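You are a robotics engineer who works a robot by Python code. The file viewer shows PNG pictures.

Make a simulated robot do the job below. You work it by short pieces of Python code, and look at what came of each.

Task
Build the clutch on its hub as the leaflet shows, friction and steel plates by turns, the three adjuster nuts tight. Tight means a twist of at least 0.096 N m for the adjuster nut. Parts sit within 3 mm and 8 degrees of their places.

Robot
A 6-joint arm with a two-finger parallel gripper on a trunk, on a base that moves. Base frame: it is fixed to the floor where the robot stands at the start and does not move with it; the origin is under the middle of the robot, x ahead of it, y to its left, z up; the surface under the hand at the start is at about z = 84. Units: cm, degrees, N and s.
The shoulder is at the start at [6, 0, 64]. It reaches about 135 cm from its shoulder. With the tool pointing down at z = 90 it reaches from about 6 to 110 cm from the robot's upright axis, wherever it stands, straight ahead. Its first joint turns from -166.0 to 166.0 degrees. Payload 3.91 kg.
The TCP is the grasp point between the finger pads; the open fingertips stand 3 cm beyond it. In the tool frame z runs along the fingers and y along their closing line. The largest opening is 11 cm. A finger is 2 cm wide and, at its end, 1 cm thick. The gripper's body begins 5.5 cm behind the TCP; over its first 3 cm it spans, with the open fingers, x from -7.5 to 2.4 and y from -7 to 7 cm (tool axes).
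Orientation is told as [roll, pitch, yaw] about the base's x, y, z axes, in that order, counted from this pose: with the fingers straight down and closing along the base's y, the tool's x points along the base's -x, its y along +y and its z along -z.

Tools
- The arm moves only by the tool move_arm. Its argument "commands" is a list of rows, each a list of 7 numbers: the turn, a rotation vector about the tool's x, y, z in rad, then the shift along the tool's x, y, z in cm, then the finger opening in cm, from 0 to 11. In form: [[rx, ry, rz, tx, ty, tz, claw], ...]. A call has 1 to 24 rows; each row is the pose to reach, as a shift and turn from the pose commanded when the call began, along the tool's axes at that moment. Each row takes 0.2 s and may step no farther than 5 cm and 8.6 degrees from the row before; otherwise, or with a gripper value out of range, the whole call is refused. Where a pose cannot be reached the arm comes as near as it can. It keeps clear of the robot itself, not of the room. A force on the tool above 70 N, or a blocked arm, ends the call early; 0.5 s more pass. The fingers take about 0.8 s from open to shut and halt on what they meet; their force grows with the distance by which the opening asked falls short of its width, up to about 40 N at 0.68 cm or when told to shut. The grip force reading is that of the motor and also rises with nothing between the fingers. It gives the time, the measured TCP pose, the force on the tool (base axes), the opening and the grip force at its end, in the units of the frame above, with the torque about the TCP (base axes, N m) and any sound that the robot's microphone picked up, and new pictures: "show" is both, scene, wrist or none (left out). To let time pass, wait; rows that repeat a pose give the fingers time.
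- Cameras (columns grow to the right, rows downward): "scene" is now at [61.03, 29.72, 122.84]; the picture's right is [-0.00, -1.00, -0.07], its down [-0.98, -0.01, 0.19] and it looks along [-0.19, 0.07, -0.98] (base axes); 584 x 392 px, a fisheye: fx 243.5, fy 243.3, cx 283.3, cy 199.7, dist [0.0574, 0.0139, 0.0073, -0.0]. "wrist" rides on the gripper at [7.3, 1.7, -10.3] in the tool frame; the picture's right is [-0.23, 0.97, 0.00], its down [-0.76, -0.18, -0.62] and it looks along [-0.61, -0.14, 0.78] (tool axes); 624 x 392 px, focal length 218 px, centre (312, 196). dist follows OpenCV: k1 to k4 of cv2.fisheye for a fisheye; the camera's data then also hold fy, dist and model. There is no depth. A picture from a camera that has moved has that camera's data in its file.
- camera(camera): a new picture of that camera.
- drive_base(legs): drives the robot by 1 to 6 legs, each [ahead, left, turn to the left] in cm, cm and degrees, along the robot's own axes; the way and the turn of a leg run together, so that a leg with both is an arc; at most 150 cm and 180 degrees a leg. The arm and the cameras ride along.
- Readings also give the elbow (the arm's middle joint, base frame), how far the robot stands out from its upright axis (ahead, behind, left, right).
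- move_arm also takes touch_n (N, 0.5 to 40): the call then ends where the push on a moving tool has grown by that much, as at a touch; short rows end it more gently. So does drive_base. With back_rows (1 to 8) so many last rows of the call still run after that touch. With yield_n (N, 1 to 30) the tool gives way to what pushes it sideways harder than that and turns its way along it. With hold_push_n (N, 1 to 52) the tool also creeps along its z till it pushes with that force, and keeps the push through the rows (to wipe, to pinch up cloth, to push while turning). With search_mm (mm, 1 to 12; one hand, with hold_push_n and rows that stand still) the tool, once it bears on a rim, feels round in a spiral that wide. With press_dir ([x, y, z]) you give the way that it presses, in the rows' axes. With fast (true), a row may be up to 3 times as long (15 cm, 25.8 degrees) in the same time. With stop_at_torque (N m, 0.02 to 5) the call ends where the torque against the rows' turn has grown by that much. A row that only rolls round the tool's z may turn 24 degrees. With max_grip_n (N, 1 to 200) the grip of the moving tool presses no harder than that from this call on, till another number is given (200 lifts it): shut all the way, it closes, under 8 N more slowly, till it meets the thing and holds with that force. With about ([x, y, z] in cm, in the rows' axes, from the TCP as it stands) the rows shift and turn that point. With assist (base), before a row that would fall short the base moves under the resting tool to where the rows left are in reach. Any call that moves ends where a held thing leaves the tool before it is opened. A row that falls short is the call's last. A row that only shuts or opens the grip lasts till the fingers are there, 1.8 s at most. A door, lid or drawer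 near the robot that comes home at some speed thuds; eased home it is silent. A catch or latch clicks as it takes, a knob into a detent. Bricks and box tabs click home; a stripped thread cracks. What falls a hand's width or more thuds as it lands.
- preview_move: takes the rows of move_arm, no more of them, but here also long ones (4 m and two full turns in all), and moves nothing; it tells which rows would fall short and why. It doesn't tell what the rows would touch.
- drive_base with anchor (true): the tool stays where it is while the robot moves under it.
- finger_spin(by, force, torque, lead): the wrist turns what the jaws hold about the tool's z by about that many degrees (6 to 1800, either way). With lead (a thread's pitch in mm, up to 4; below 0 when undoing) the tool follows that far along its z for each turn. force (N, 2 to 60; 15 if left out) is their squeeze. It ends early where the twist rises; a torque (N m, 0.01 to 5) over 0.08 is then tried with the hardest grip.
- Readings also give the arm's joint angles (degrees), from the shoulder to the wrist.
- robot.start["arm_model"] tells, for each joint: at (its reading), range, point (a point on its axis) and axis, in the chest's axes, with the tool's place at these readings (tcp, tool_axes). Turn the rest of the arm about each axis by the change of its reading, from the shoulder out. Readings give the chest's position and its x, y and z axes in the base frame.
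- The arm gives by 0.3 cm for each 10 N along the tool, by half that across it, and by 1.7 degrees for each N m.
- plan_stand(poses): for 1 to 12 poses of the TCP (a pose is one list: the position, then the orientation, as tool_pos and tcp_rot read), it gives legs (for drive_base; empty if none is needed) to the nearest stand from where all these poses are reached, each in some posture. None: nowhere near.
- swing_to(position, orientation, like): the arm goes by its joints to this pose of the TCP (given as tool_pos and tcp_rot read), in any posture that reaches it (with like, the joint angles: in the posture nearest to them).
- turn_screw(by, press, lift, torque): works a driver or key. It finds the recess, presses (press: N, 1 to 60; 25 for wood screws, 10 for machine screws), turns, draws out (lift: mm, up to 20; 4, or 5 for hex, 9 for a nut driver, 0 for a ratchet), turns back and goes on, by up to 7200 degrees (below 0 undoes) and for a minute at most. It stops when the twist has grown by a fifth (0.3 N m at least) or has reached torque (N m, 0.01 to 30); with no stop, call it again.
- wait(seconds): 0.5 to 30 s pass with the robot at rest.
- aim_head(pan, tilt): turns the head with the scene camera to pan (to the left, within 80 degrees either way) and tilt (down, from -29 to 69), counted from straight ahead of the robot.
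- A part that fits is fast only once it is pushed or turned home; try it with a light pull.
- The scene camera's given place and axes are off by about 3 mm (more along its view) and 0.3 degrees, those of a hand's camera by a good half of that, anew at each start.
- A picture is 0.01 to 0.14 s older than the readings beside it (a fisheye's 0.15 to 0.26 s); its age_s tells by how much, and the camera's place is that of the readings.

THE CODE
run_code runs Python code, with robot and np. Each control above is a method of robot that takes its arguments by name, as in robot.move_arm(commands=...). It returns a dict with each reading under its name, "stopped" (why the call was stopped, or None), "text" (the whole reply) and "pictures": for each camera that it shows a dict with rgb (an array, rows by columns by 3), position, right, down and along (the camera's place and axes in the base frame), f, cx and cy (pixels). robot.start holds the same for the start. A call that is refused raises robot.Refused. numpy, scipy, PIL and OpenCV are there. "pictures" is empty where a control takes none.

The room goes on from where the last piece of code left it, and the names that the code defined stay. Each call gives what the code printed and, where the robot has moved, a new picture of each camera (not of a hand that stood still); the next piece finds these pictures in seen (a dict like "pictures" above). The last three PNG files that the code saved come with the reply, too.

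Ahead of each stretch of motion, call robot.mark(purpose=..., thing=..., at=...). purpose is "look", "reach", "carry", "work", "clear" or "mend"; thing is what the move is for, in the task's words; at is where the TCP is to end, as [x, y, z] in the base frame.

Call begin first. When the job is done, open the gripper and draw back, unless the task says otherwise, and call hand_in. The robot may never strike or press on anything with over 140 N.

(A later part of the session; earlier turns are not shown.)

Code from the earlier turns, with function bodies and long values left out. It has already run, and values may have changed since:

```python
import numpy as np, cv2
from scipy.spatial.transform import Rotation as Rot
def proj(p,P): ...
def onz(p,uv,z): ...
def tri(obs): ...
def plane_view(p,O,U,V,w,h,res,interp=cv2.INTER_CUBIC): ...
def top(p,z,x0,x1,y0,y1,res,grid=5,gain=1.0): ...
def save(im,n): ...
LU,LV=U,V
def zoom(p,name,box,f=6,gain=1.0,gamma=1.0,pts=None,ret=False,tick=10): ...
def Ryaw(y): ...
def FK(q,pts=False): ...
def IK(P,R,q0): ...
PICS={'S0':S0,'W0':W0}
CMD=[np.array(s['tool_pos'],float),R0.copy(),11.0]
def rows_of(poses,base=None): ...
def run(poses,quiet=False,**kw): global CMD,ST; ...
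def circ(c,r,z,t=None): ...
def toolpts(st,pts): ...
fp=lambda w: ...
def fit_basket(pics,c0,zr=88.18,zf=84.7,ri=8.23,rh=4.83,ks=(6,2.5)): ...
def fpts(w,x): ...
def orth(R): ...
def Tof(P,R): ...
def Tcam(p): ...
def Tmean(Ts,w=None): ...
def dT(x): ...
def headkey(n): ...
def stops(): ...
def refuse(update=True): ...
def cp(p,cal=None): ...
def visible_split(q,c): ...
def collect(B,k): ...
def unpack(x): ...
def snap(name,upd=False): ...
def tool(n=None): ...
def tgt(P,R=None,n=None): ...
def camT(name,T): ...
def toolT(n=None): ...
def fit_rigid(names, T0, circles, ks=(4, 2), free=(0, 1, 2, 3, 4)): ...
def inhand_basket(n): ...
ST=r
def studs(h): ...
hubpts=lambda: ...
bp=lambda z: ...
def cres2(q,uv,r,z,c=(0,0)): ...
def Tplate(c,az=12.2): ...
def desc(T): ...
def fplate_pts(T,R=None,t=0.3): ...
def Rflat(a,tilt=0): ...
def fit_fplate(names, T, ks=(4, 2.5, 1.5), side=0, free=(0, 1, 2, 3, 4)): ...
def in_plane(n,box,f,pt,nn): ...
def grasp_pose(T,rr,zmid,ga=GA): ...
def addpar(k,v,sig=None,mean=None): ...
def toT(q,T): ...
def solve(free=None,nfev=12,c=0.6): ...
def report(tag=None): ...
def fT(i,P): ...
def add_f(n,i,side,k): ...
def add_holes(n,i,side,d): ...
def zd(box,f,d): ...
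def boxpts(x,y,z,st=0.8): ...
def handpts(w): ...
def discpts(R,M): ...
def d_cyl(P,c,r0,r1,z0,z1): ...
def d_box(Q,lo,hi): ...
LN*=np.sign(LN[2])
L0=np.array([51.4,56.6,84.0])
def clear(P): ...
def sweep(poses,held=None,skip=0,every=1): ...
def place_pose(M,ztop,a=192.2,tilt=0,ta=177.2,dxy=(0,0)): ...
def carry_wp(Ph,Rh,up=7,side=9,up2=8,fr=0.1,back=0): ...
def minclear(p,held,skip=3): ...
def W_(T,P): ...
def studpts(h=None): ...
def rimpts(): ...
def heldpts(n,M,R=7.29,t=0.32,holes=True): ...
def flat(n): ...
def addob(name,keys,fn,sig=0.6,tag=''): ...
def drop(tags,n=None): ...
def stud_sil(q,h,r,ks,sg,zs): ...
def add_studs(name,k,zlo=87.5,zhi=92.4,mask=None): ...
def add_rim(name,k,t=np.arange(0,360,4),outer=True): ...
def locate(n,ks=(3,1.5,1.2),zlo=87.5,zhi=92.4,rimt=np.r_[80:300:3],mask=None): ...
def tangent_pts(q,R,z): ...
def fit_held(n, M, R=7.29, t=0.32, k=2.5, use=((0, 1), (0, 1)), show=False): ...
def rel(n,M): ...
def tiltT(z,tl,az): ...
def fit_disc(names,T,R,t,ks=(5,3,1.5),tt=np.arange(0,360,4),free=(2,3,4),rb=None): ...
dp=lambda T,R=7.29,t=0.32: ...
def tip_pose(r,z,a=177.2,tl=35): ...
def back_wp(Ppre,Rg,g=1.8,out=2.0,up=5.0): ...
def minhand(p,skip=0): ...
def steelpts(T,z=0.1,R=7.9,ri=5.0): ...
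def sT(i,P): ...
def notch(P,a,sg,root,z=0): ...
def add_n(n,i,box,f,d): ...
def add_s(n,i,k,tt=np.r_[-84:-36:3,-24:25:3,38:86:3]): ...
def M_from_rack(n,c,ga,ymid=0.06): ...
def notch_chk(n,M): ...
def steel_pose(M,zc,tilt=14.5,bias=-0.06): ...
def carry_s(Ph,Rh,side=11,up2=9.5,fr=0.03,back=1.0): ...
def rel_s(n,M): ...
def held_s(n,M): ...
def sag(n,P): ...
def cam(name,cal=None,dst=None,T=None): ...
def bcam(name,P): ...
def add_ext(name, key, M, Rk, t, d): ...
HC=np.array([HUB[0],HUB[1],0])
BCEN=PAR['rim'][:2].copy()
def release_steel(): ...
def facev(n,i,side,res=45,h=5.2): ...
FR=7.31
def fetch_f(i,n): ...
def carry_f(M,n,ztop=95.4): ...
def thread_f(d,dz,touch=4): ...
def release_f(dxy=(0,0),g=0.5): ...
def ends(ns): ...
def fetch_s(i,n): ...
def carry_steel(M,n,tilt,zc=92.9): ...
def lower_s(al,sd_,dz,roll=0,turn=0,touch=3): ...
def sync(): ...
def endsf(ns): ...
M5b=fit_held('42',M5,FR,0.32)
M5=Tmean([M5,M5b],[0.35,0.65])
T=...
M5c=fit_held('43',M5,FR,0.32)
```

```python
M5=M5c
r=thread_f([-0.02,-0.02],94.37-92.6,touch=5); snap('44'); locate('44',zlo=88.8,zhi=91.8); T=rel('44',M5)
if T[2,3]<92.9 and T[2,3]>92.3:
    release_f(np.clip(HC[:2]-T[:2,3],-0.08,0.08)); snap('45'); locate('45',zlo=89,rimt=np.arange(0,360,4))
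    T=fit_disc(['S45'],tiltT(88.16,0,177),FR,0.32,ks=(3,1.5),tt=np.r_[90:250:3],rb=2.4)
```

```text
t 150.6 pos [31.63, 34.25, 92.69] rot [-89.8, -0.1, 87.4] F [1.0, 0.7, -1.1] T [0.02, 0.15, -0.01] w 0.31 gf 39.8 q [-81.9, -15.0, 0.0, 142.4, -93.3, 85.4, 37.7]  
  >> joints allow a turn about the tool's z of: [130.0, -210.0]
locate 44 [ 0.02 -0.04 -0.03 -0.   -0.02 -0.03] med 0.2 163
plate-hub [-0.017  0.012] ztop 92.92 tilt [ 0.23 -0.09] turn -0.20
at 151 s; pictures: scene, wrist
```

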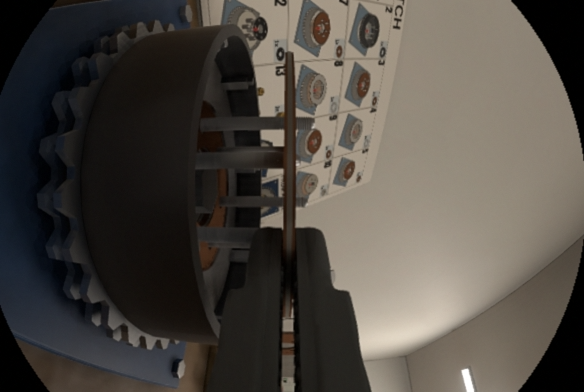

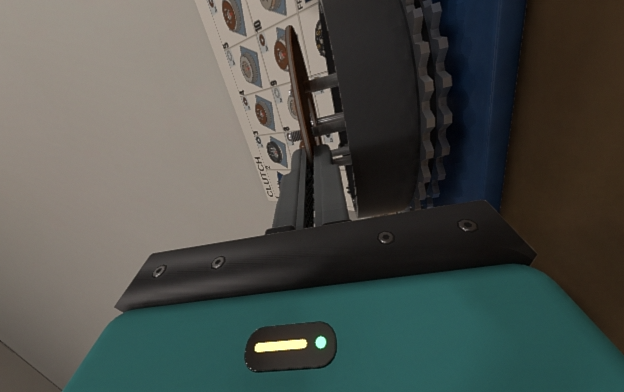

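```python
run([(CMD[0]+[0,0,-z],CMD[1],0) for z in (0.25,0.45)],quiet=True)
release_f(); snap('45'); locate('45',zlo=89,rimt=np.arange(0,360,4))
T=fit_disc(['S45'],tiltT(88.16,0,177),FR,0.32,ks=(3,1.5),tt=np.r_[90:250:3],rb=2.4)
```

```text
t 153.5 pos [28.94, 34.29, 97.43] rot [-68.6, -0.1, 87.4] F [-0.4, 0.5, -0.2] T [0.04, 0.02, -0.01] w 0.42 gf 0.0 q [-83.9, -21.2, 0.0, 133.0, -71.2, 79.2, 19.5]  
  >> joints allow a turn about the tool's z of: [150.0, -190.0]
locate 45 [ 0.03 -0.04 -0.03  0.1  -0.04  0.06] med 0.31 254
centre [ 0.    0.   88.27] tilt 0.3 high side at 87 res 0.18
at 153 s; pictures: scene, wrist
```

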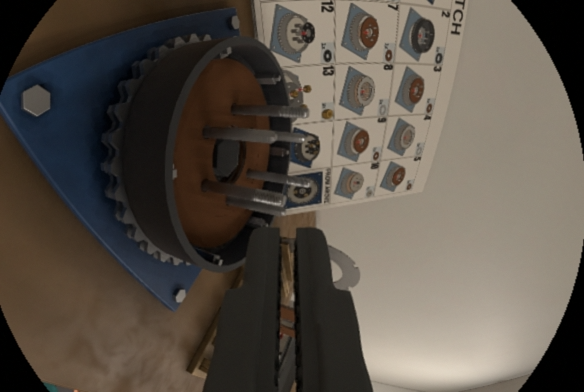

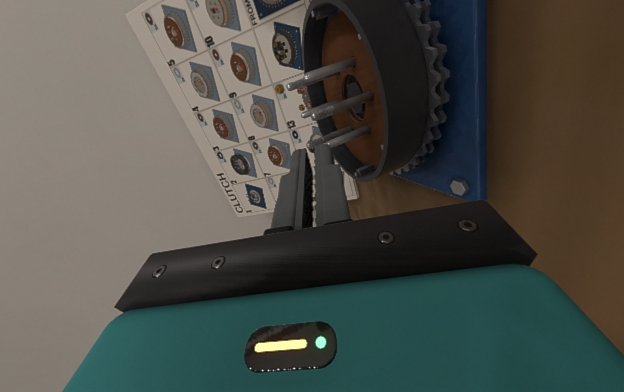

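```python
sync(); M6=fetch_s(3,'46'); assert abs(ST['grip_width']-0.15)<0.1
carry_steel(M6,'47',11.7,92.7); rel_s('47',M6); M6b=fit_held('47',M6,8.0,0.2); rel_s('47',M6b); save(ends(['46','47']),'a.png')
pv=robot.preview_move(commands=rows_of([(CMD[0]+[0,0,-z],CMD[1],0) for z in (1,2,2.9)])); print(pv['text'])
```

```text
sync [0.01 0.08 0.2 ] [0.01 0.08 0.01]
(np.float64(4.0123688751572075), 'studs', 2) 15 (np.float64(0.5576848344965074), 'rack', 14)
off [ 0.17 -0.14  0.12] [-0.9, 0.1, -0.4]
t 157.8 pos [53.25, 8.83, 102.03] rot [0.0, 0.1, 102.3] F [-0.6, -0.1, -0.2] T [-0.03, 0.11, -0.02] w 0.16 gf 40.3 q [-10.7, -11.3, 0.0, 106.6, -0.1, 84.7, -91.6]  
  >> mean force: [-0.79, -0.07, -0.11]
  >> joints allow a turn about the tool's z of: [260.0, -80.0]
held shift [0.007 0.052] res [ 0.35  0.08 -0.46] [('S', 0), ('S', 1), ('W', 1)] before [-0.73 -0.61 -1.44]
[-0.042 -0.03   9.224] 0.08
S [[288.0, 168.9], [288.3, 131.8]] [[287.9, 171.2], [288.3, 132.7]] [ True  True]
W [[296.6, 94.1], [300.5, 113.7]] [[296.5, 93.6], [300.4, 113.5]] [ True  True]
(np.float64(3.6760024643302103), 'slots', 3) (np.float64(2.460109462982264), 'studs', 15) 21
t 162.7 pos [31.39, 31.5, 94.31] rot [-78.2, 0.2, 103.0] F [-0.5, -0.1, -1.7] T [-0.05, 0.15, 0.01] w 0.16 gf 40.1 q [-78.0, -27.8, 0.0, 143.9, -89.9, 62.6, 23.3]  
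  >> joints allow a turn about the tool's z of: [140.0, -190.0]
locate 47 [ 0.05 -0.04 -0.03 -0.05 -0.   -0.01] med 0.32 206
along -0.102 side 0.206 zc 92.56 tilt 11.85 sidetilt -0.26 turn 0.23
held shift [0.088 0.018] res [ 0.59  0.09 -0.72] [('S', 0), ('S', 1), ('W', 1)] before [ 0.47 -1.62 -1.12]
along -0.016 side 0.224 zc 92.58 tilt 11.85 sidetilt -0.26 turn 0.23
every row is in reach
at 163 s; pictures: scene, wrist, a.png
```

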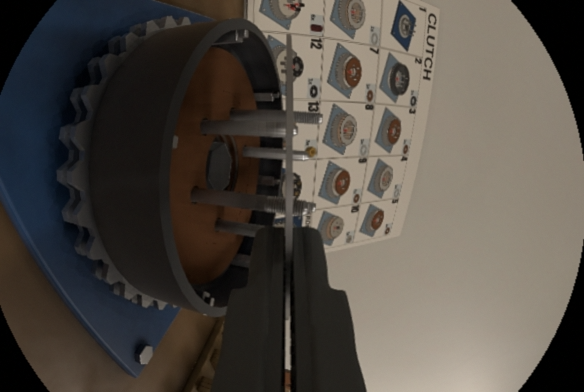

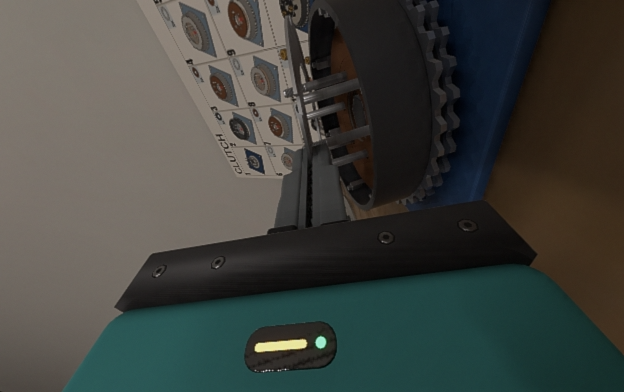

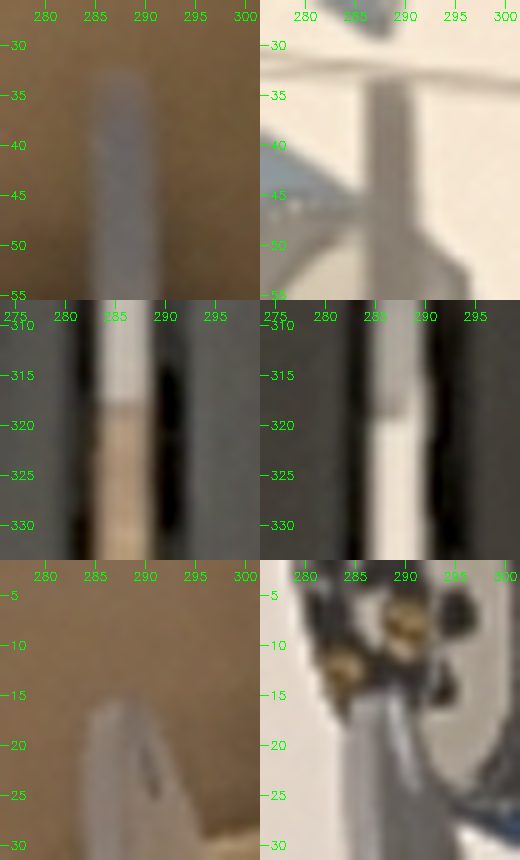

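```python
M6=Tmean([M6,M6b])
r=lower_s(0.06,-0.2,92.57-90.9,roll=-0.15,turn=-0.1); snap('48'); locate('48',zlo=89.2,zhi=90.3,rimt=np.r_[100:290:3]); T=rel_s('48',M6)
```

```text
t 164.8 pos [31.38, 31.63, 92.83] rot [-78.3, 0.2, 103.1] F [-0.4, 0.6, -1.1] T [-0.02, 0.09, 0.13] w 0.16 gf 39.5 q [-78.1, -27.0, 0.0, 145.2, -91.1, 62.7, 25.7]  
  >> joints allow a turn about the tool's z of: [140.0, -190.0]
locate 48 [ 0.06 -0.06 -0.06 -0.    0.01 -0.01] med 0.18 101
along -0.020 side 0.048 zc 91.14 tilt 11.67 sidetilt -0.25 turn 0.34
at 165 s; pictures: scene, wrist
```

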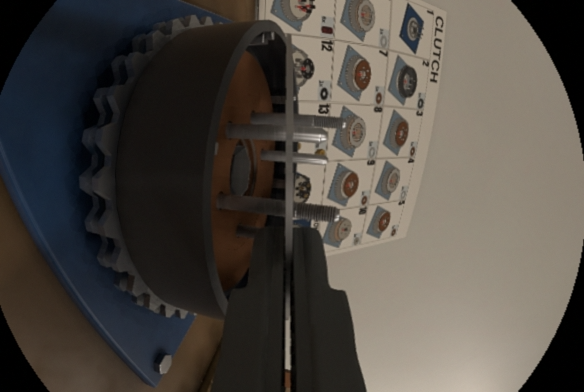

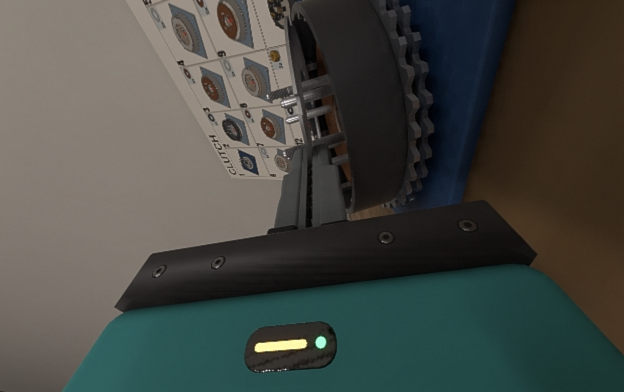

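```python
r=lower_s(0.02,-0.04,91.14-90.05); snap('49'); locate('49',zlo=89.2,zhi=90.3,rimt=np.r_[100:290:3]); T=rel_s('49',M6)
zoom(cam('S49'),'a.png',(240,10,340,140),8,2.4,0.7)
if T[2,3]<90.2 and np.hypot(*r['wrist_force'][:2])<3.5:
    release_steel(); snap('50'); locate('50',zlo=89.2,rimt=np.arange(0,360,4))
    zoom(cam('S50'),'b.png',(120,10,340,280),5,2.4,0.7,pts=[(circ(BCEN,4.96,88.4),(0,255,0)),(circ(BCEN,8,88.4),(0,255,0))])
```

```text
t 166.4 pos [31.31, 31.71, 91.96] rot [-78.5, 0.1, 102.8] F [0.2, -1.5, -0.5] T [0.03, -0.01, -0.12] w 0.16 gf 40.1 q [-78.5, -26.0, 0.0, 145.9, -91.8, 63.4, 27.7]  
  >> joints allow a turn about the tool's z of: [140.0, -200.0]
locate 49 [ 0.01  0.    0.01 -0.01  0.   -0.01] med 0.21 76
along -0.029 side -0.141 zc 90.15 tilt 11.53 sidetilt -0.12 turn 0.03
t 168.9 pos [27.75, 30.78, 99.36] rot [-62.5, 0.0, 102.6] F [0.8, 0.4, 0.0] T [-0.02, -0.01, 0.03] w 0.46 gf 0.1 q [-81.7, -31.6, 0.0, 134.8, -65.5, 65.5, 2.6]  
  >> joints allow a turn about the tool's z of: [170.0, -170.0]
locate 50 [-0.04  0.03  0.02  0.03 -0.02 -0.03] med 0.18 244
at 169 s; pictures: scene, wrist, a.png, b.png
```

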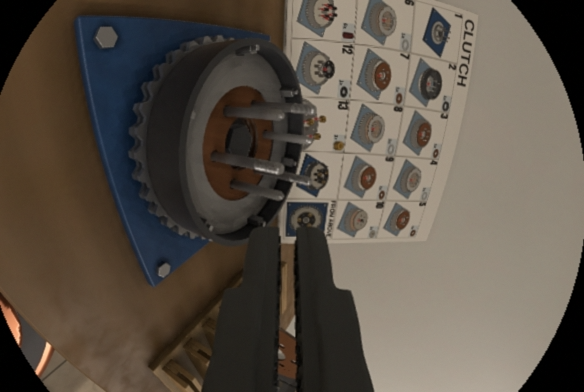

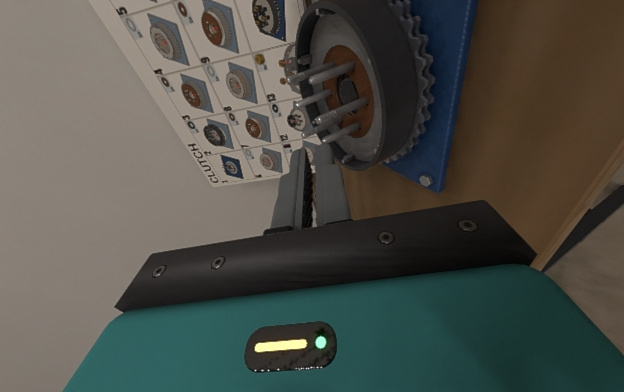

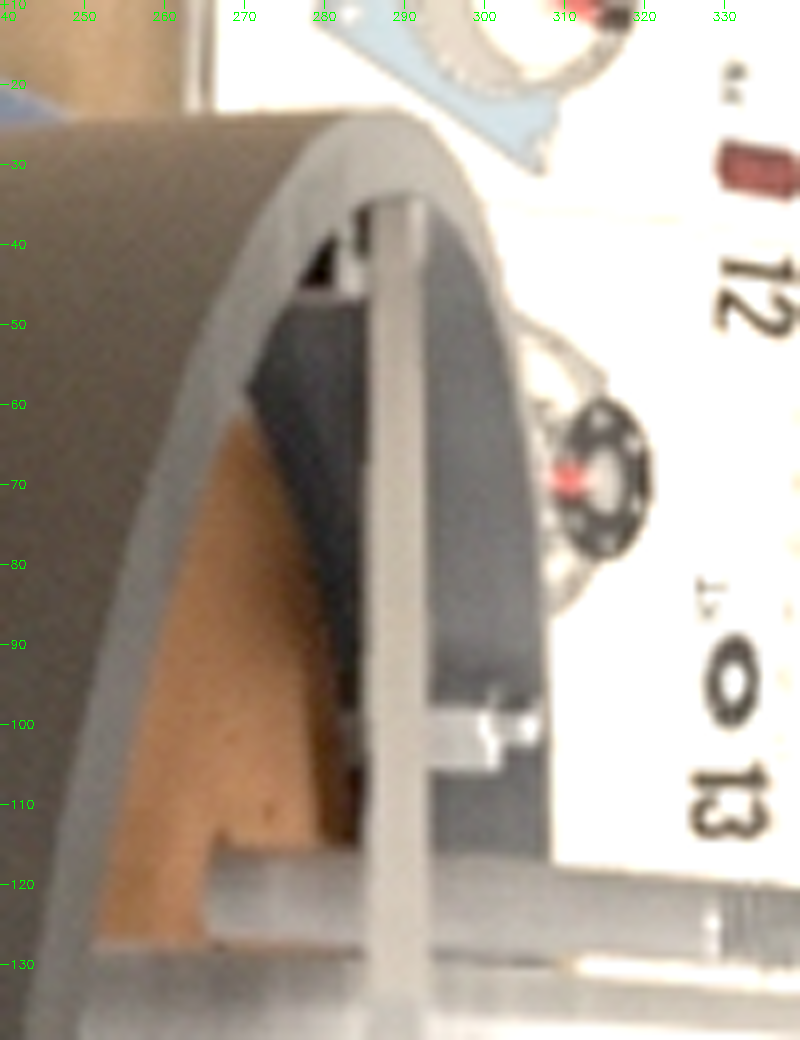

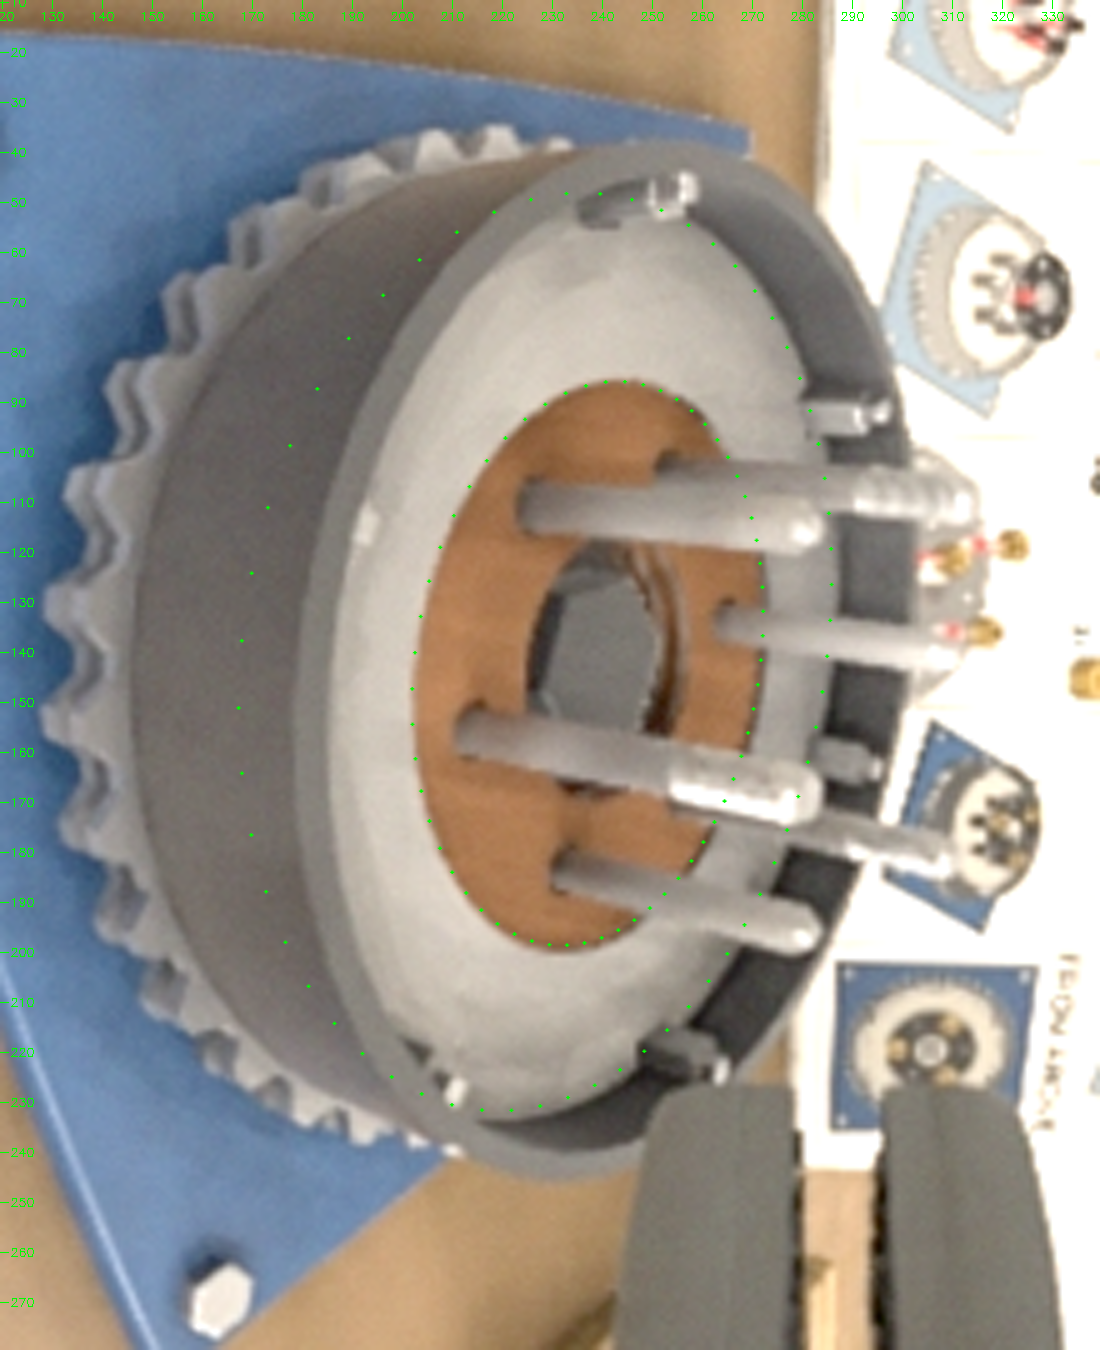

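```python
import inspect
sync(); M7=fetch_f(1,'51'); carry_f(M7,'52'); M7b=fit_held('52',M7,FR,0.32); rel('52',M7b); rel('52',M7)
```

```text
sync [-0.07 -0.25 -0.12] [-0.02 -0.18  0.03]
(np.float64(5.269870873069956), 'rack', 8) 13
off [ 0.26  0.28 -0.04] [0.5, -0.1, 0.0]
t 173.4 pos [42.58, 9.15, 100.28] rot [0.5, 14.8, 102.3] F [-1.8, 0.1, 0.6] T [0.01, 0.16, 0.0] w 0.31 gf 40.3 q [-22.0, -20.8, 0.0, 116.5, -14.6, 87.4, -79.1]  
  >> mean force: [-0.78, 0.02, -0.25]
  >> joints allow a turn about the tool's z of: [250.0, -90.0]
held shift [0.074 0.089] res [-0.02 -0.03] [('S', 1), ('W', 1)] before [-2.03 -2.03]
[ 0.376 -0.13   8.489] 14.9
(np.float64(3.8737603397050164), 'studs', 13) 21
t 178.1 pos [31.66, 34.51, 95.28] rot [-89.8, 0.2, 87.4] F [-0.3, -0.6, -1.2] T [0.02, 0.12, -0.01] w 0.31 gf 39.9 q [-82.0, -16.2, 0.0, 140.2, -92.9, 85.5, 34.1]  
  >> joints allow a turn about the tool's z of: [130.0, -200.0]
locate 52 [-0.03 -0.1  -0.05  0.04 -0.02 -0.03] med 0.2 255
held shift [ 0.033 -0.012] res [-0.12 -0.03  0.15] [('S', 0), ('S', 1), ('W', 1)] before [-0.02 -0.62  0.19]
plate-hub [-0.121  0.246] ztop 95.46 tilt [0.19 0.18] turn -0.05
plate-hub [-0.086  0.242] ztop 95.46 tilt [0.19 0.18] turn -0.05
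at 178 s; pictures: scene, wrist
```

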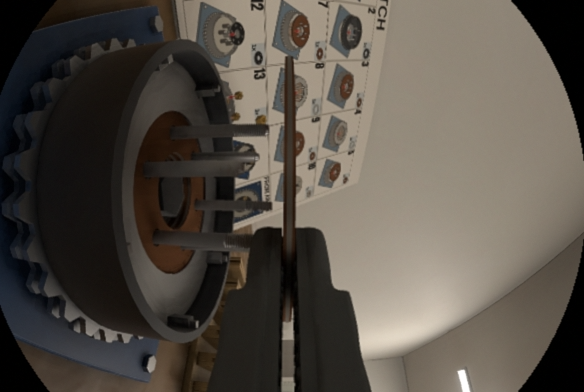

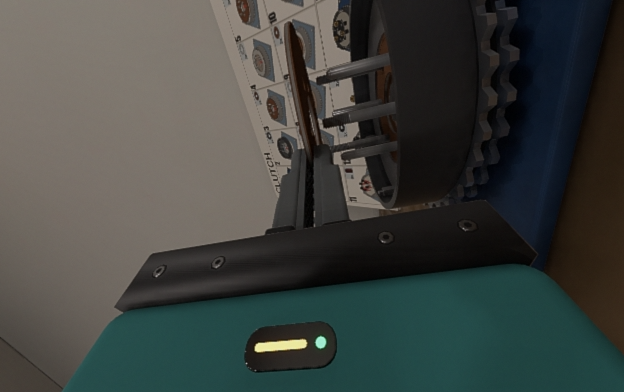

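```python
r=thread_f([0.105,-0.244],95.46-92.55,touch=5); snap('53'); locate('53',zlo=89.3,zhi=91.8); rel('53',M7b)
```

```text
t 179.7 pos [31.79, 34.52, 94.33] rot [-90.1, 0.1, 87.5] F [-1.6, 0.4, -1.6] T [0.0, 0.1, -0.01] w 0.31 gf 40.4 q [-81.7, -15.8, 0.0, 141.2, -93.5, 85.3, 35.5] STOP stopped in row 6: the force on the tool changed by as much as was asked; the commanded pose now lies on the row's line, as far along as the tool got
  >> joints allow a turn about the tool's z of: [130.0, -200.0]
  >> stopped in row 6: the force on the tool changed by as much as was asked; the commanded pose now lies on the row's line, as far along as the tool got
locate 53 [ 0.07  0.04 -0.02  0.03 -0.01 -0.  ] med 0.3 208
plate-hub [ 0.087 -0.022] ztop 94.45 tilt [-0.12  0.12] turn 0.02
at 180 s; pictures: scene, wrist
```

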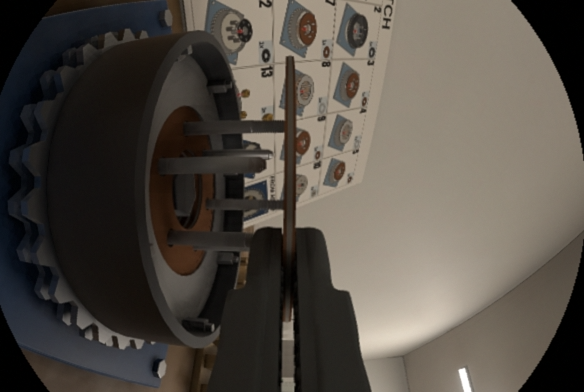

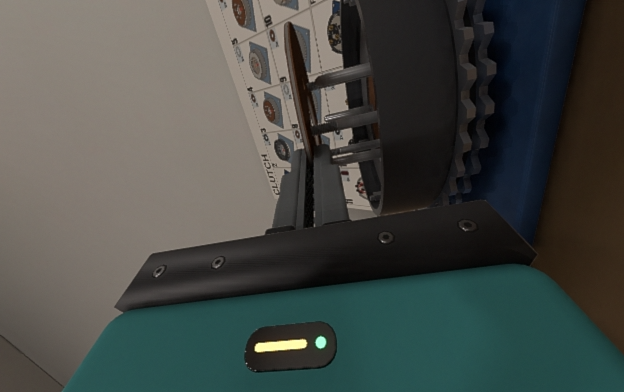

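```python
r=thread_f([-0.08,0.02],94.45-92.55,touch=5); snap('54'); locate('54',zlo=89.3,zhi=91.8); rel('54',M7b)
```

```text
t 181.7 pos [31.65, 34.47, 93.06] rot [-90.0, 0.3, 87.4] F [-0.2, 0.3, -1.5] T [0.03, 0.14, -0.01] w 0.31 gf 39.5 q [-81.7, -14.9, 0.0, 141.9, -93.4, 85.5, 36.9] STOP stopped in row 7: the force on the tool changed by as much as was asked; the commanded pose now lies on the row's line, as far along as the tool got
  >> joints allow a turn about the tool's z of: [130.0, -210.0]
  >> stopped in row 7: the force on the tool changed by as much as was asked; the commanded pose now lies on the row's line, as far along as the tool got
locate 54 [ 0.02  0.06 -0.01 -0.01  0.02 -0.04] med 0.2 164
plate-hub [0.052 0.017] ztop 93.22 tilt [0.06 0.34] turn -0.13
at 182 s; pictures: scene, wrist
```

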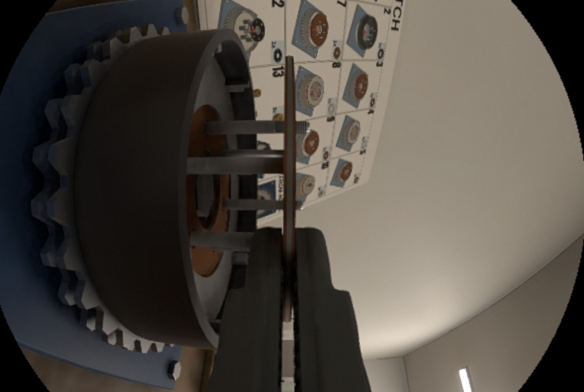

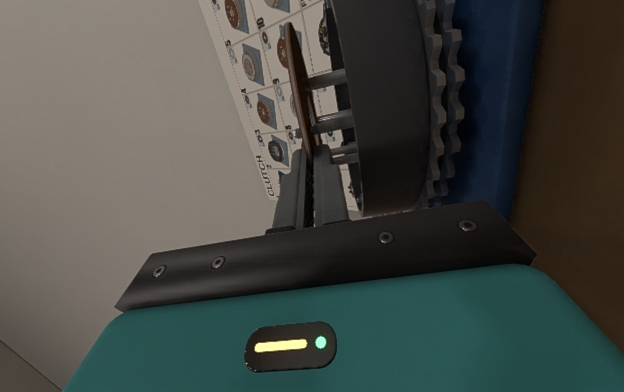

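```python
r=thread_f([-0.04,-0.01],93.22-92.5,touch=6); snap('55'); locate('55',zlo=89.3,zhi=91.6); rel('55',M7b)
```

```text
t 182.8 pos [31.59, 34.34, 92.27] rot [-90.0, 0.3, 87.4] F [0.0, -0.4, -1.4] T [0.01, 0.15, 0.0] w 0.31 gf 40.0 q [-81.9, -14.5, 0.0, 142.5, -93.5, 85.6, 37.9]  
  >> joints allow a turn about the tool's z of: [130.0, -210.0]
locate 55 [-0.02 -0.04  0.01  0.01  0.02 -0.  ] med 0.2 120
plate-hub [-0.028 -0.003] ztop 92.55 tilt [0.03 0.31] turn -0.11
at 183 s; pictures: scene, wrist
```

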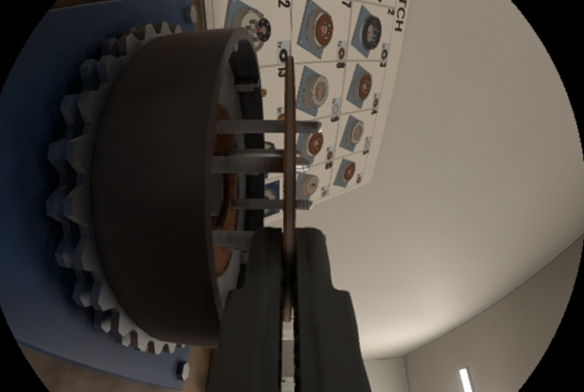

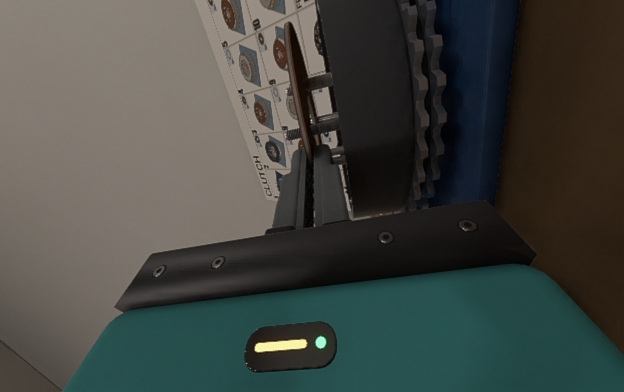

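```python
release_f(); snap('56'); locate('56',zlo=89.5,rimt=np.arange(0,360,4)); fit_disc(['S56'],tiltT(88.72,0,177),FR,0.32,ks=(3,1.5),tt=np.r_[90:250:3],rb=2.4)
```

```text
t 184.9 pos [29.22, 34.65, 97.59] rot [-68.9, 0.2, 87.8] F [0.1, -0.7, -0.1] T [0.03, -0.03, 0.01] w 0.44 gf 0.0 q [-83.7, -21.1, 0.0, 132.8, -71.6, 78.8, 18.9]  
  >> joints allow a turn about the tool's z of: [150.0, -190.0]
locate 56 [ 0.03 -0.02 -0.03  0.04 -0.    0.07] med 0.32 245
centre [-0.   -0.   88.83] tilt 0.4 high side at 71 res 0.22
at 185 s; pictures: scene, wrist
```

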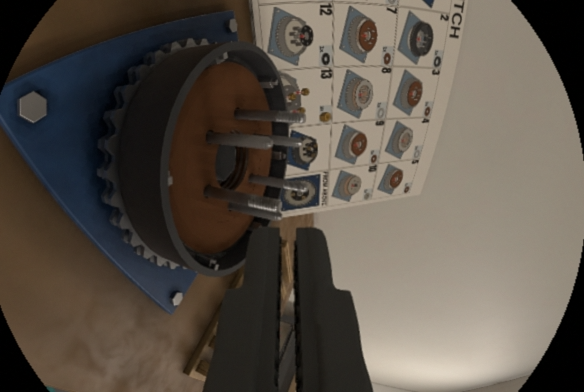

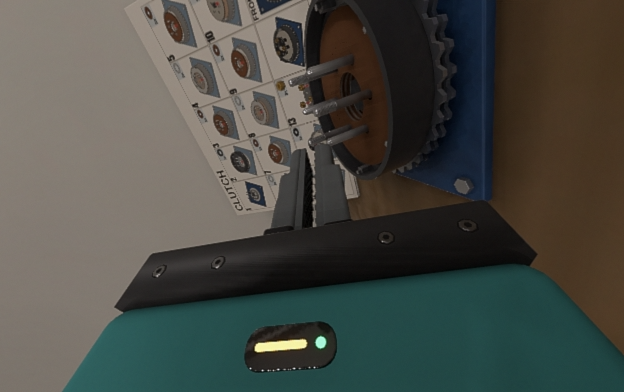

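```python
print(sorted(PICS.keys(),key=lambda s:(s[0],len(s),s)))
for k in PICS:
    p=cam(k); 
    u=proj(p,np.array([[58,81,84.5],[39.5,83,88]]))
    d=np.linalg.norm(np.array(p['position'])-[58,81,84.5])
    h,w=p['rgb'].shape[:2]
    front=np.dot(np.array([58,81,84.5])-p['position'],p['along'])
    if front>0 and 0<u[0,0]<w and 0<u[0,1]<h: print(k,u.round(0).tolist(),round(d,1),np.array(p['position']).round(0))
save(top(cam('S0'),84.5,28,72,66,98,18,gain=1.3),'a.png'); save(top(cam('W0'),84.5,28,72,66,98,18,gain=1.3),'b.png')
```

```text
['S0', 'S1', 'S2', 'S3', 'S4', 'S5', 'S6', 'S7', 'S8', 'S9', 'S10', 'S11', 'S12', 'S13', 'S14', 'S15', 'S16', 'S17', 'S18', 'S19', 'S20', 'S21', 'S22', 'S23', 'S24', 'S25', 'S26', 'S27', 'S28', 'S29', 'S30', 'S31', 'S32', 'S33', 'S34', 'S35', 'S36', 'S37', 'S38', 'S39', 'S40', 'S41', 'S42', 'S43', 'S44', 'S45', 'S46', 'S47', 'S48', 'S49', 'S50', 'S51', 'S52', 'S53', 'S54', 'S55', 'S56', 'W0', 'W1', 'W2', 'W3', 'W4', 'W5', 'W6', 'W7', 'W8', 'W9', 'W10', 'W11', 'W12', 'W13', 'W14', 'W15', 'W16', 'W17', 'W18', 'W19', 'W20', 'W21', 'W22', 'W23', 'W24', 'W25', 'W26', 'W27', 'W28', 'W29', 'W30', 'W31', 'W32', 'W33', 'W34', 'W35', 'W36', 'W37', 'W38', 'W39', 'W40', 'W41', 'W42', 'W43', 'W44', 'W45', 'W46', 'W47', 'W48', 'W49', 'W50', 'W51', 'W52', 'W53', 'W54', 'W55', 'W56']
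S0 [[63.0, 174.0], [59.0, 258.0]] 64.2 [ 61.  30. 123.]
S13 [[43.0, 280.0], [116.0, 350.0]] 56.8 [ 45.  30. 105.]
S14 [[9.0, 319.0], [93.0, 394.0]] 54.8 [44. 29. 95.]
S15 [[5.0, 325.0], [91.0, 400.0]] 54.6 [44. 29. 94.]
S16 [[57.0, 264.0], [123.0, 331.0]] 58.9 [ 44.  29. 109.]
S17 [[171.0, 369.0], [228.0, 393.0]] 87.3 [ 40.  -0. 111.]
W20 [[391.0, 265.0], [400.0, 347.0]] 65.6 [21. 28. 94.]
W21 [[388.0, 265.0], [395.0, 347.0]] 65.8 [21. 27. 93.]
W22 [[385.0, 266.0], [390.0, 348.0]] 65.4 [21. 28. 92.]
W23 [[381.0, 266.0], [386.0, 348.0]] 65.4 [21. 28. 91.]
W24 [[399.0, 250.0], [409.0, 322.0]] 69.0 [16. 28. 97.]
W25 [[337.0, 278.0], [381.0, 349.0]] 65.4 [22. 28. 98.]
W26 [[279.0, 331.0], [335.0, 346.0]] 86.4 [ 46.  -0. 112.]
W27 [[279.0, 332.0], [335.0, 345.0]] 86.4 [ 46.   0. 112.]
W28 [[347.0, 216.0], [363.0, 278.0]] 69.7 [23. 22. 97.]
W29 [[341.0, 218.0], [355.0, 282.0]] 69.1 [23. 22. 94.]
W30 [[336.0, 221.0], [349.0, 285.0]] 68.8 [23. 22. 93.]
W31 [[320.0, 213.0], [346.0, 265.0]] 73.0 [ 20.  22. 104.]
W33 [[391.0, 263.0], [400.0, 344.0]] 66.2 [21. 27. 94.]
W34 [[379.0, 264.0], [383.0, 345.0]] 65.9 [21. 27. 91.]
W35 [[357.0, 251.0], [384.0, 318.0]] 68.9 [ 18.  27. 100.]
W36 [[291.0, 332.0], [347.0, 346.0]] 85.8 [ 50.   0. 112.]
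W37 [[348.0, 218.0], [363.0, 281.0]] 69.9 [23. 22. 96.]
W38 [[343.0, 220.0], [356.0, 284.0]] 69.3 [23. 22. 94.]
W39 [[340.0, 221.0], [352.0, 285.0]] 69.1 [23. 22. 93.]
W40 [[322.0, 214.0], [347.0, 267.0]] 73.1 [ 20.  21. 103.]
W42 [[391.0, 263.0], [399.0, 344.0]] 65.8 [21. 28. 94.]
W43 [[386.0, 264.0], [393.0, 345.0]] 65.7 [21. 27. 93.]
W44 [[381.0, 265.0], [386.0, 346.0]] 65.5 [21. 27. 91.]
W45 [[357.0, 251.0], [385.0, 318.0]] 68.3 [ 18.  28. 100.]
W46 [[301.0, 332.0], [358.0, 346.0]] 84.4 [ 53.   1. 112.]
W47 [[349.0, 219.0], [361.0, 282.0]] 69.5 [23. 22. 95.]
W48 [[345.0, 219.0], [356.0, 283.0]] 69.2 [23. 22. 93.]
W49 [[342.0, 220.0], [353.0, 285.0]] 68.9 [23. 22. 92.]
W50 [[325.0, 212.0], [349.0, 266.0]] 73.0 [ 20.  22. 103.]
W52 [[390.0, 263.0], [397.0, 344.0]] 65.5 [21. 28. 94.]
W53 [[387.0, 264.0], [393.0, 346.0]] 65.5 [21. 28. 93.]
W54 [[381.0, 265.0], [386.0, 347.0]] 65.3 [21. 28. 92.]
W55 [[379.0, 265.0], [383.0, 347.0]] 65.3 [21. 28. 91.]
W56 [[356.0, 250.0], [384.0, 318.0]] 68.0 [ 19.  28. 100.]
at 185 s; pictures: a.png, b.png
```

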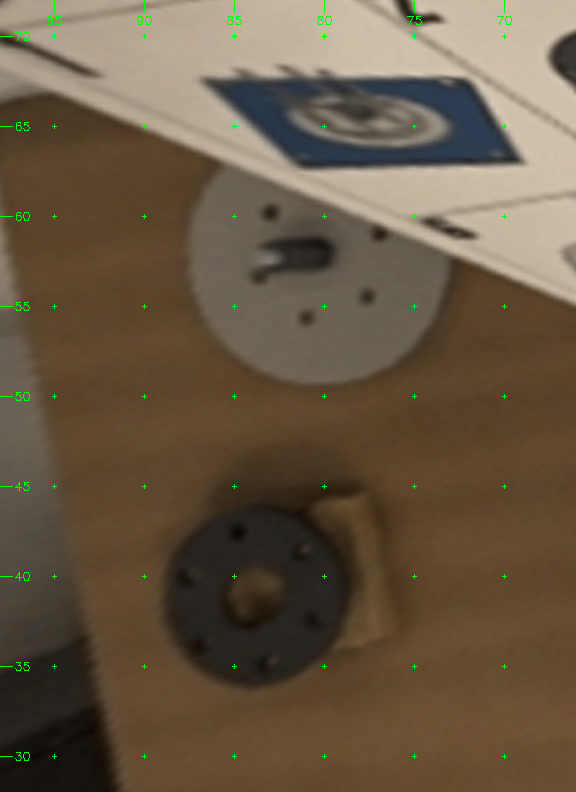

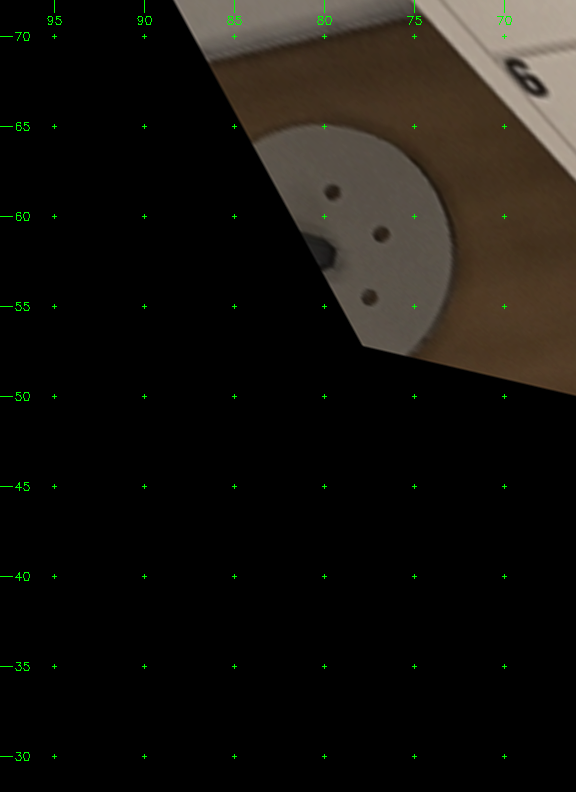

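```python
a=zoom(cam('S0'),'',(30,130,110,290),f=6,gain=1.6,ret=True)
b=zoom(cam('S16'),'',(20,220,160,380),f=6,gain=1.6,ret=True)
save(np.hstack([a,b]),'a.png')
a=zoom(cam('W31'),'',(290,180,390,300),f=7,gain=1.6,ret=True)
b=zoom(cam('W50'),'',(290,180,390,300),f=7,gain=1.6,ret=True)
save(np.hstack([a,b]),'b.png')
```

```text
at 185 s; pictures: a.png, b.png
```

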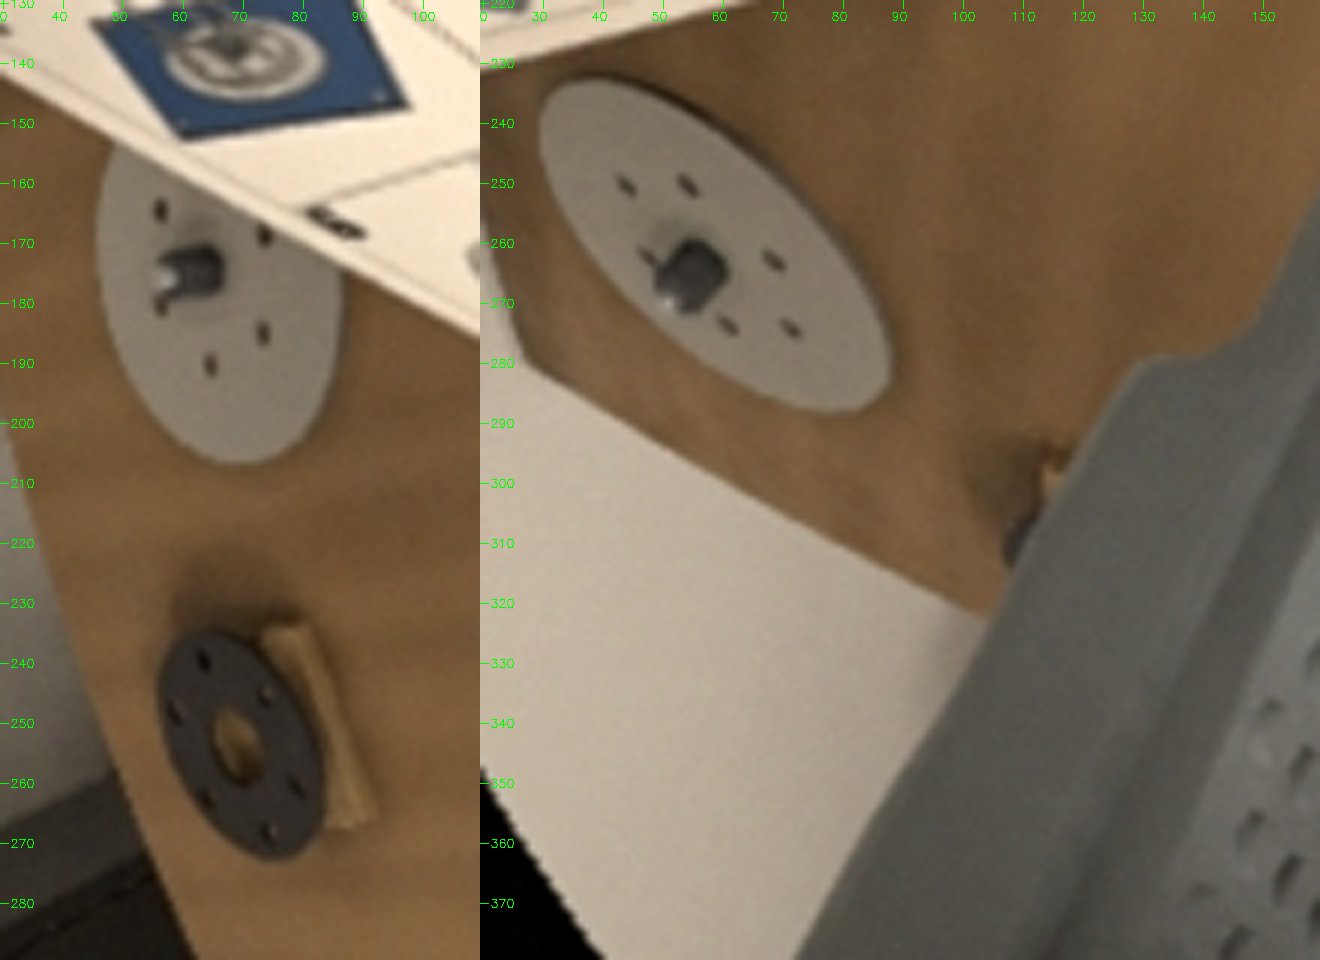

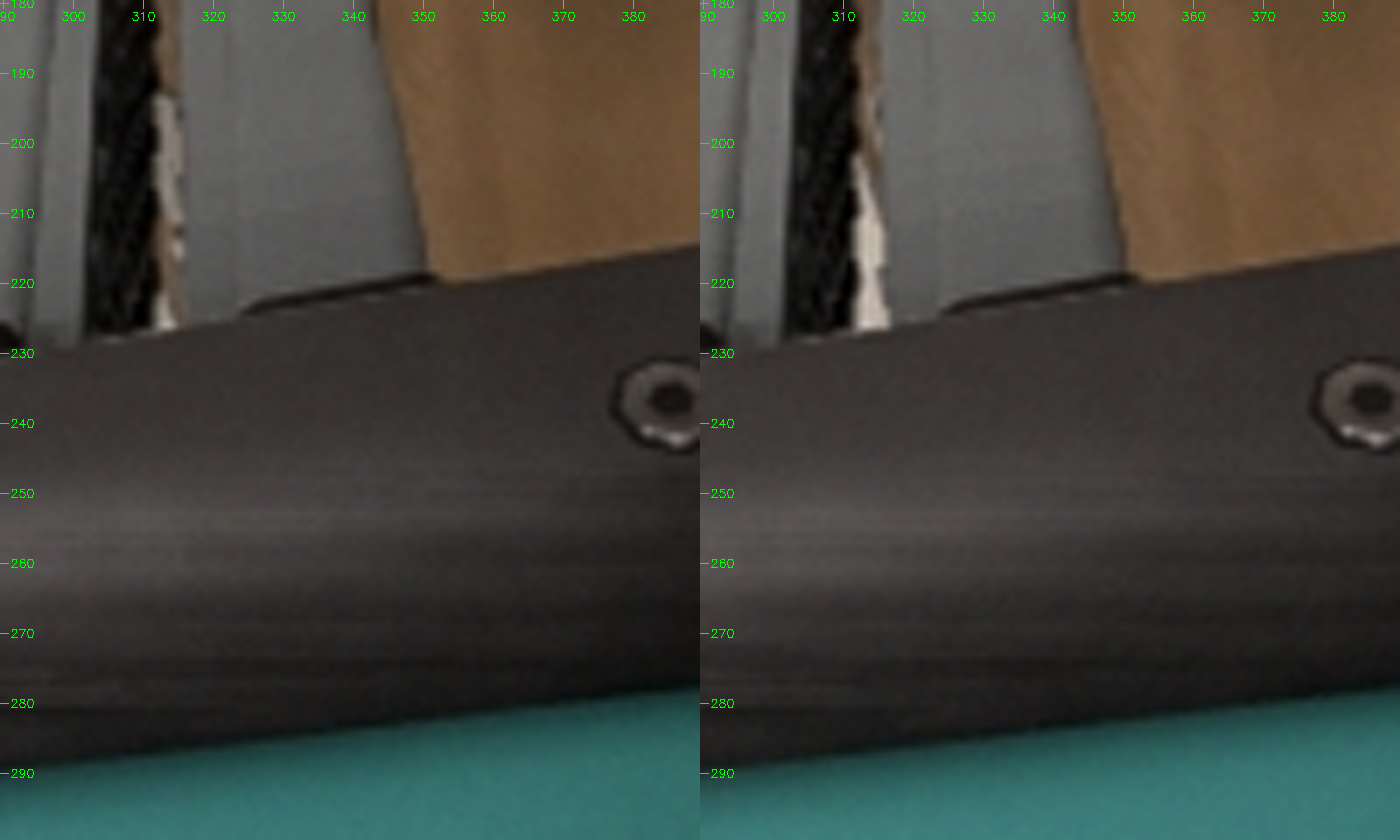

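```python
c0,c16=cam('S0'),cam('S16')
h0=np.array([(56.2,164.5),(56.2,180.5),(64.5,190.3),(73.3,185),(73.3,168.5)])
h16=np.array([(43.7,250.3),(47.3,262.5),(61,273.7),(71.3,274),(68.2,263),(54,250.3)])
print(np.array([onz(c0,u,84.4) for u in h0]).round(2)); print(np.array([onz(c16,u,84.4) for u in h16]).round(2))
print(L0,LU,LV,LN)
ims=[]
for k in ['S0','S56','S50']:
    ims.append(plane_view(cam(k),L0+(-LV)*31,LU,LV,43.5,31,22))
save(np.clip(ims[0]*1.3,0,255).astype(np.uint8),'a.png'); save(np.clip(ims[1]*1.5,0,255).astype(np.uint8),'b.png')
```

```text
[[60.24 83.18 84.4 ]
 [56.64 83.83 84.4 ]
 [54.38 81.16 84.4 ]
 [55.55 77.77 84.4 ]
 [59.1  77.17 84.4 ]]
[[61.48 79.59 84.4 ]
 [60.28 83.12 84.4 ]
 [56.68 83.59 84.4 ]
 [54.42 80.83 84.4 ]
 [55.63 77.65 84.4 ]
 [59.16 76.91 84.4 ]]
[51.4 56.6 84. ] [ 1.52290747e-01 -9.88335734e-01 -7.33541178e-05] [-0.49050697 -0.07551684 -0.86815904] [-0.85802707 -0.13224857  0.49628608]
at 185 s; pictures: a.png, b.png
```

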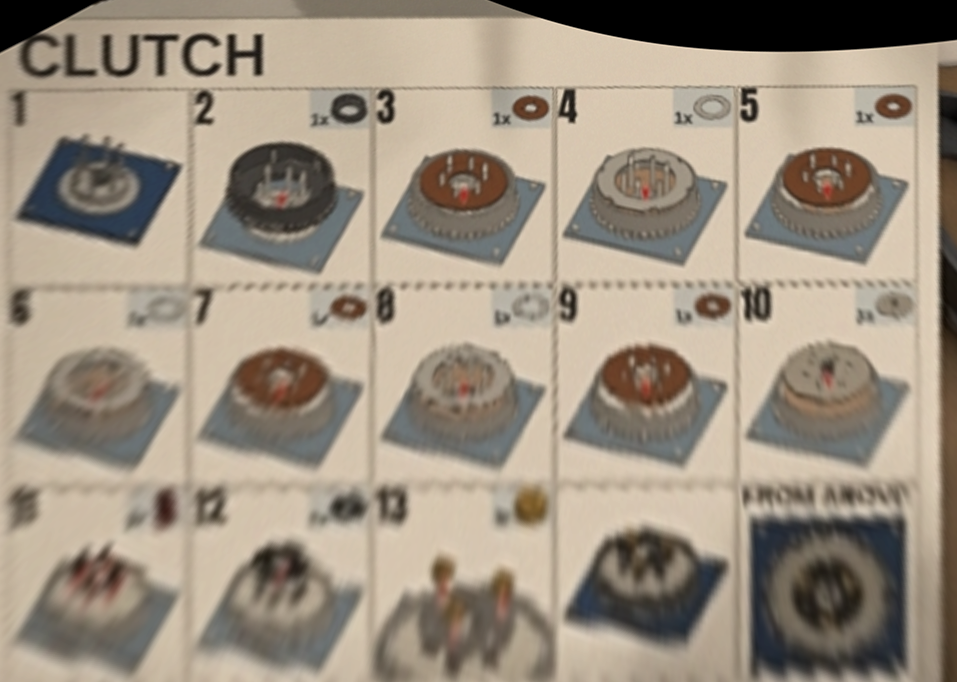

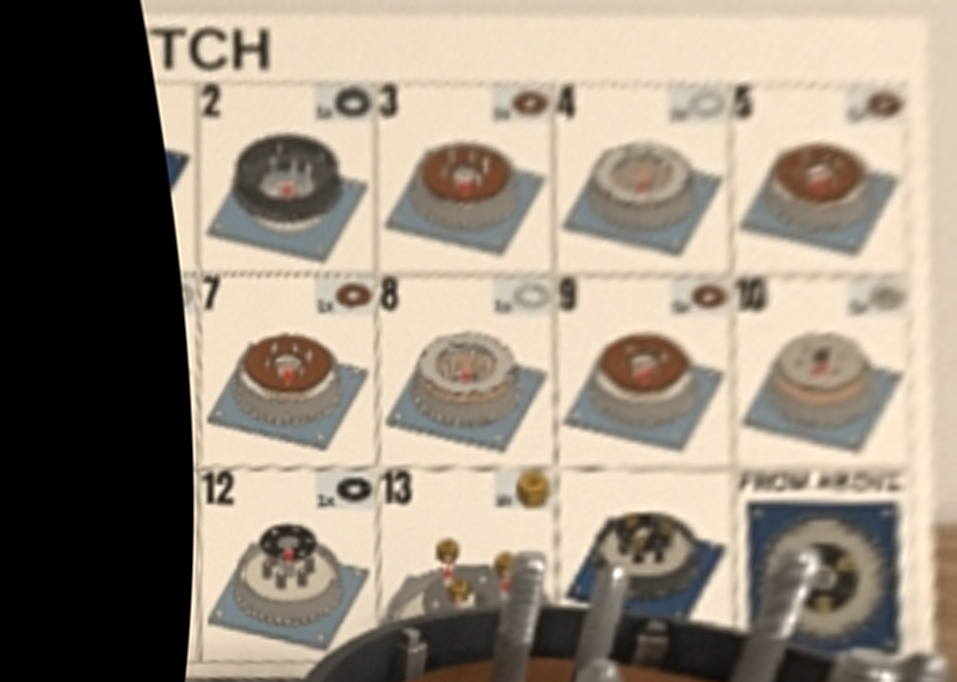

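```python
print(tri([(c0,(57,175.5)),(c16,(50.5,270))]))
for z in (86,86.5,87,87.5): print(z,proj(c0,np.array([57.9,80.35,z])).round(1),proj(c16,np.array([57.9,80.35,z])).round(1))
save(top(cam('S0'),84,-10,85,-40,110,7,grid=10,gain=1.3),'a.png')
for yaw in (0,45,90,135,180,-45,-90):
    q,e=IK(np.array([57.9,80.3,87.6]),Ryaw(yaw),[57,30,70,0,80,57-yaw]); print(yaw,q.round(0),round(e,2))
print(np.array(FK(q,True)[2]).round(1))
```

```text
(array([57.95063642, 80.28275864, 86.56294791]), [array([ 0.06, -0.05]), array([0.  , 0.09])])
86 [ 59.  175.4] [ 52.5 268.4]
86.5 [ 57.1 175.7] [ 50.9 270.2]
87 [ 55.2 175.9] [ 49.3 272. ]
87.5 [ 53.3 176.2] [ 47.6 273.8]
0 [-57.  39.  56.  -0.  86.  57.] 0.0
45 [-57.  39.  56.  -0.  86.  12.] 0.0
90 [-57.  39.  56.  -0.  86. -33.] 0.0
135 [-57.  39.  56.  -0.  86. -78.] 0.0
180 [ -57.   39.   56.   -0.   86. -123.] 0.0
-45 [-57.  39.  56.  -0.  86. 102.] 0.0
-90 [-57.  39.  56.  -0.  86. 147.] 0.0
[[  6.1   0.   49.1]
 [  6.1   0.   64.1]
 [ 28.1  34.2 107.5]
 [ 37.8  49.1 110.8]
 [ 57.9  80.3 108.1]
 [ 57.9  80.3 101.1]]
at 185 s; pictures: a.png
```

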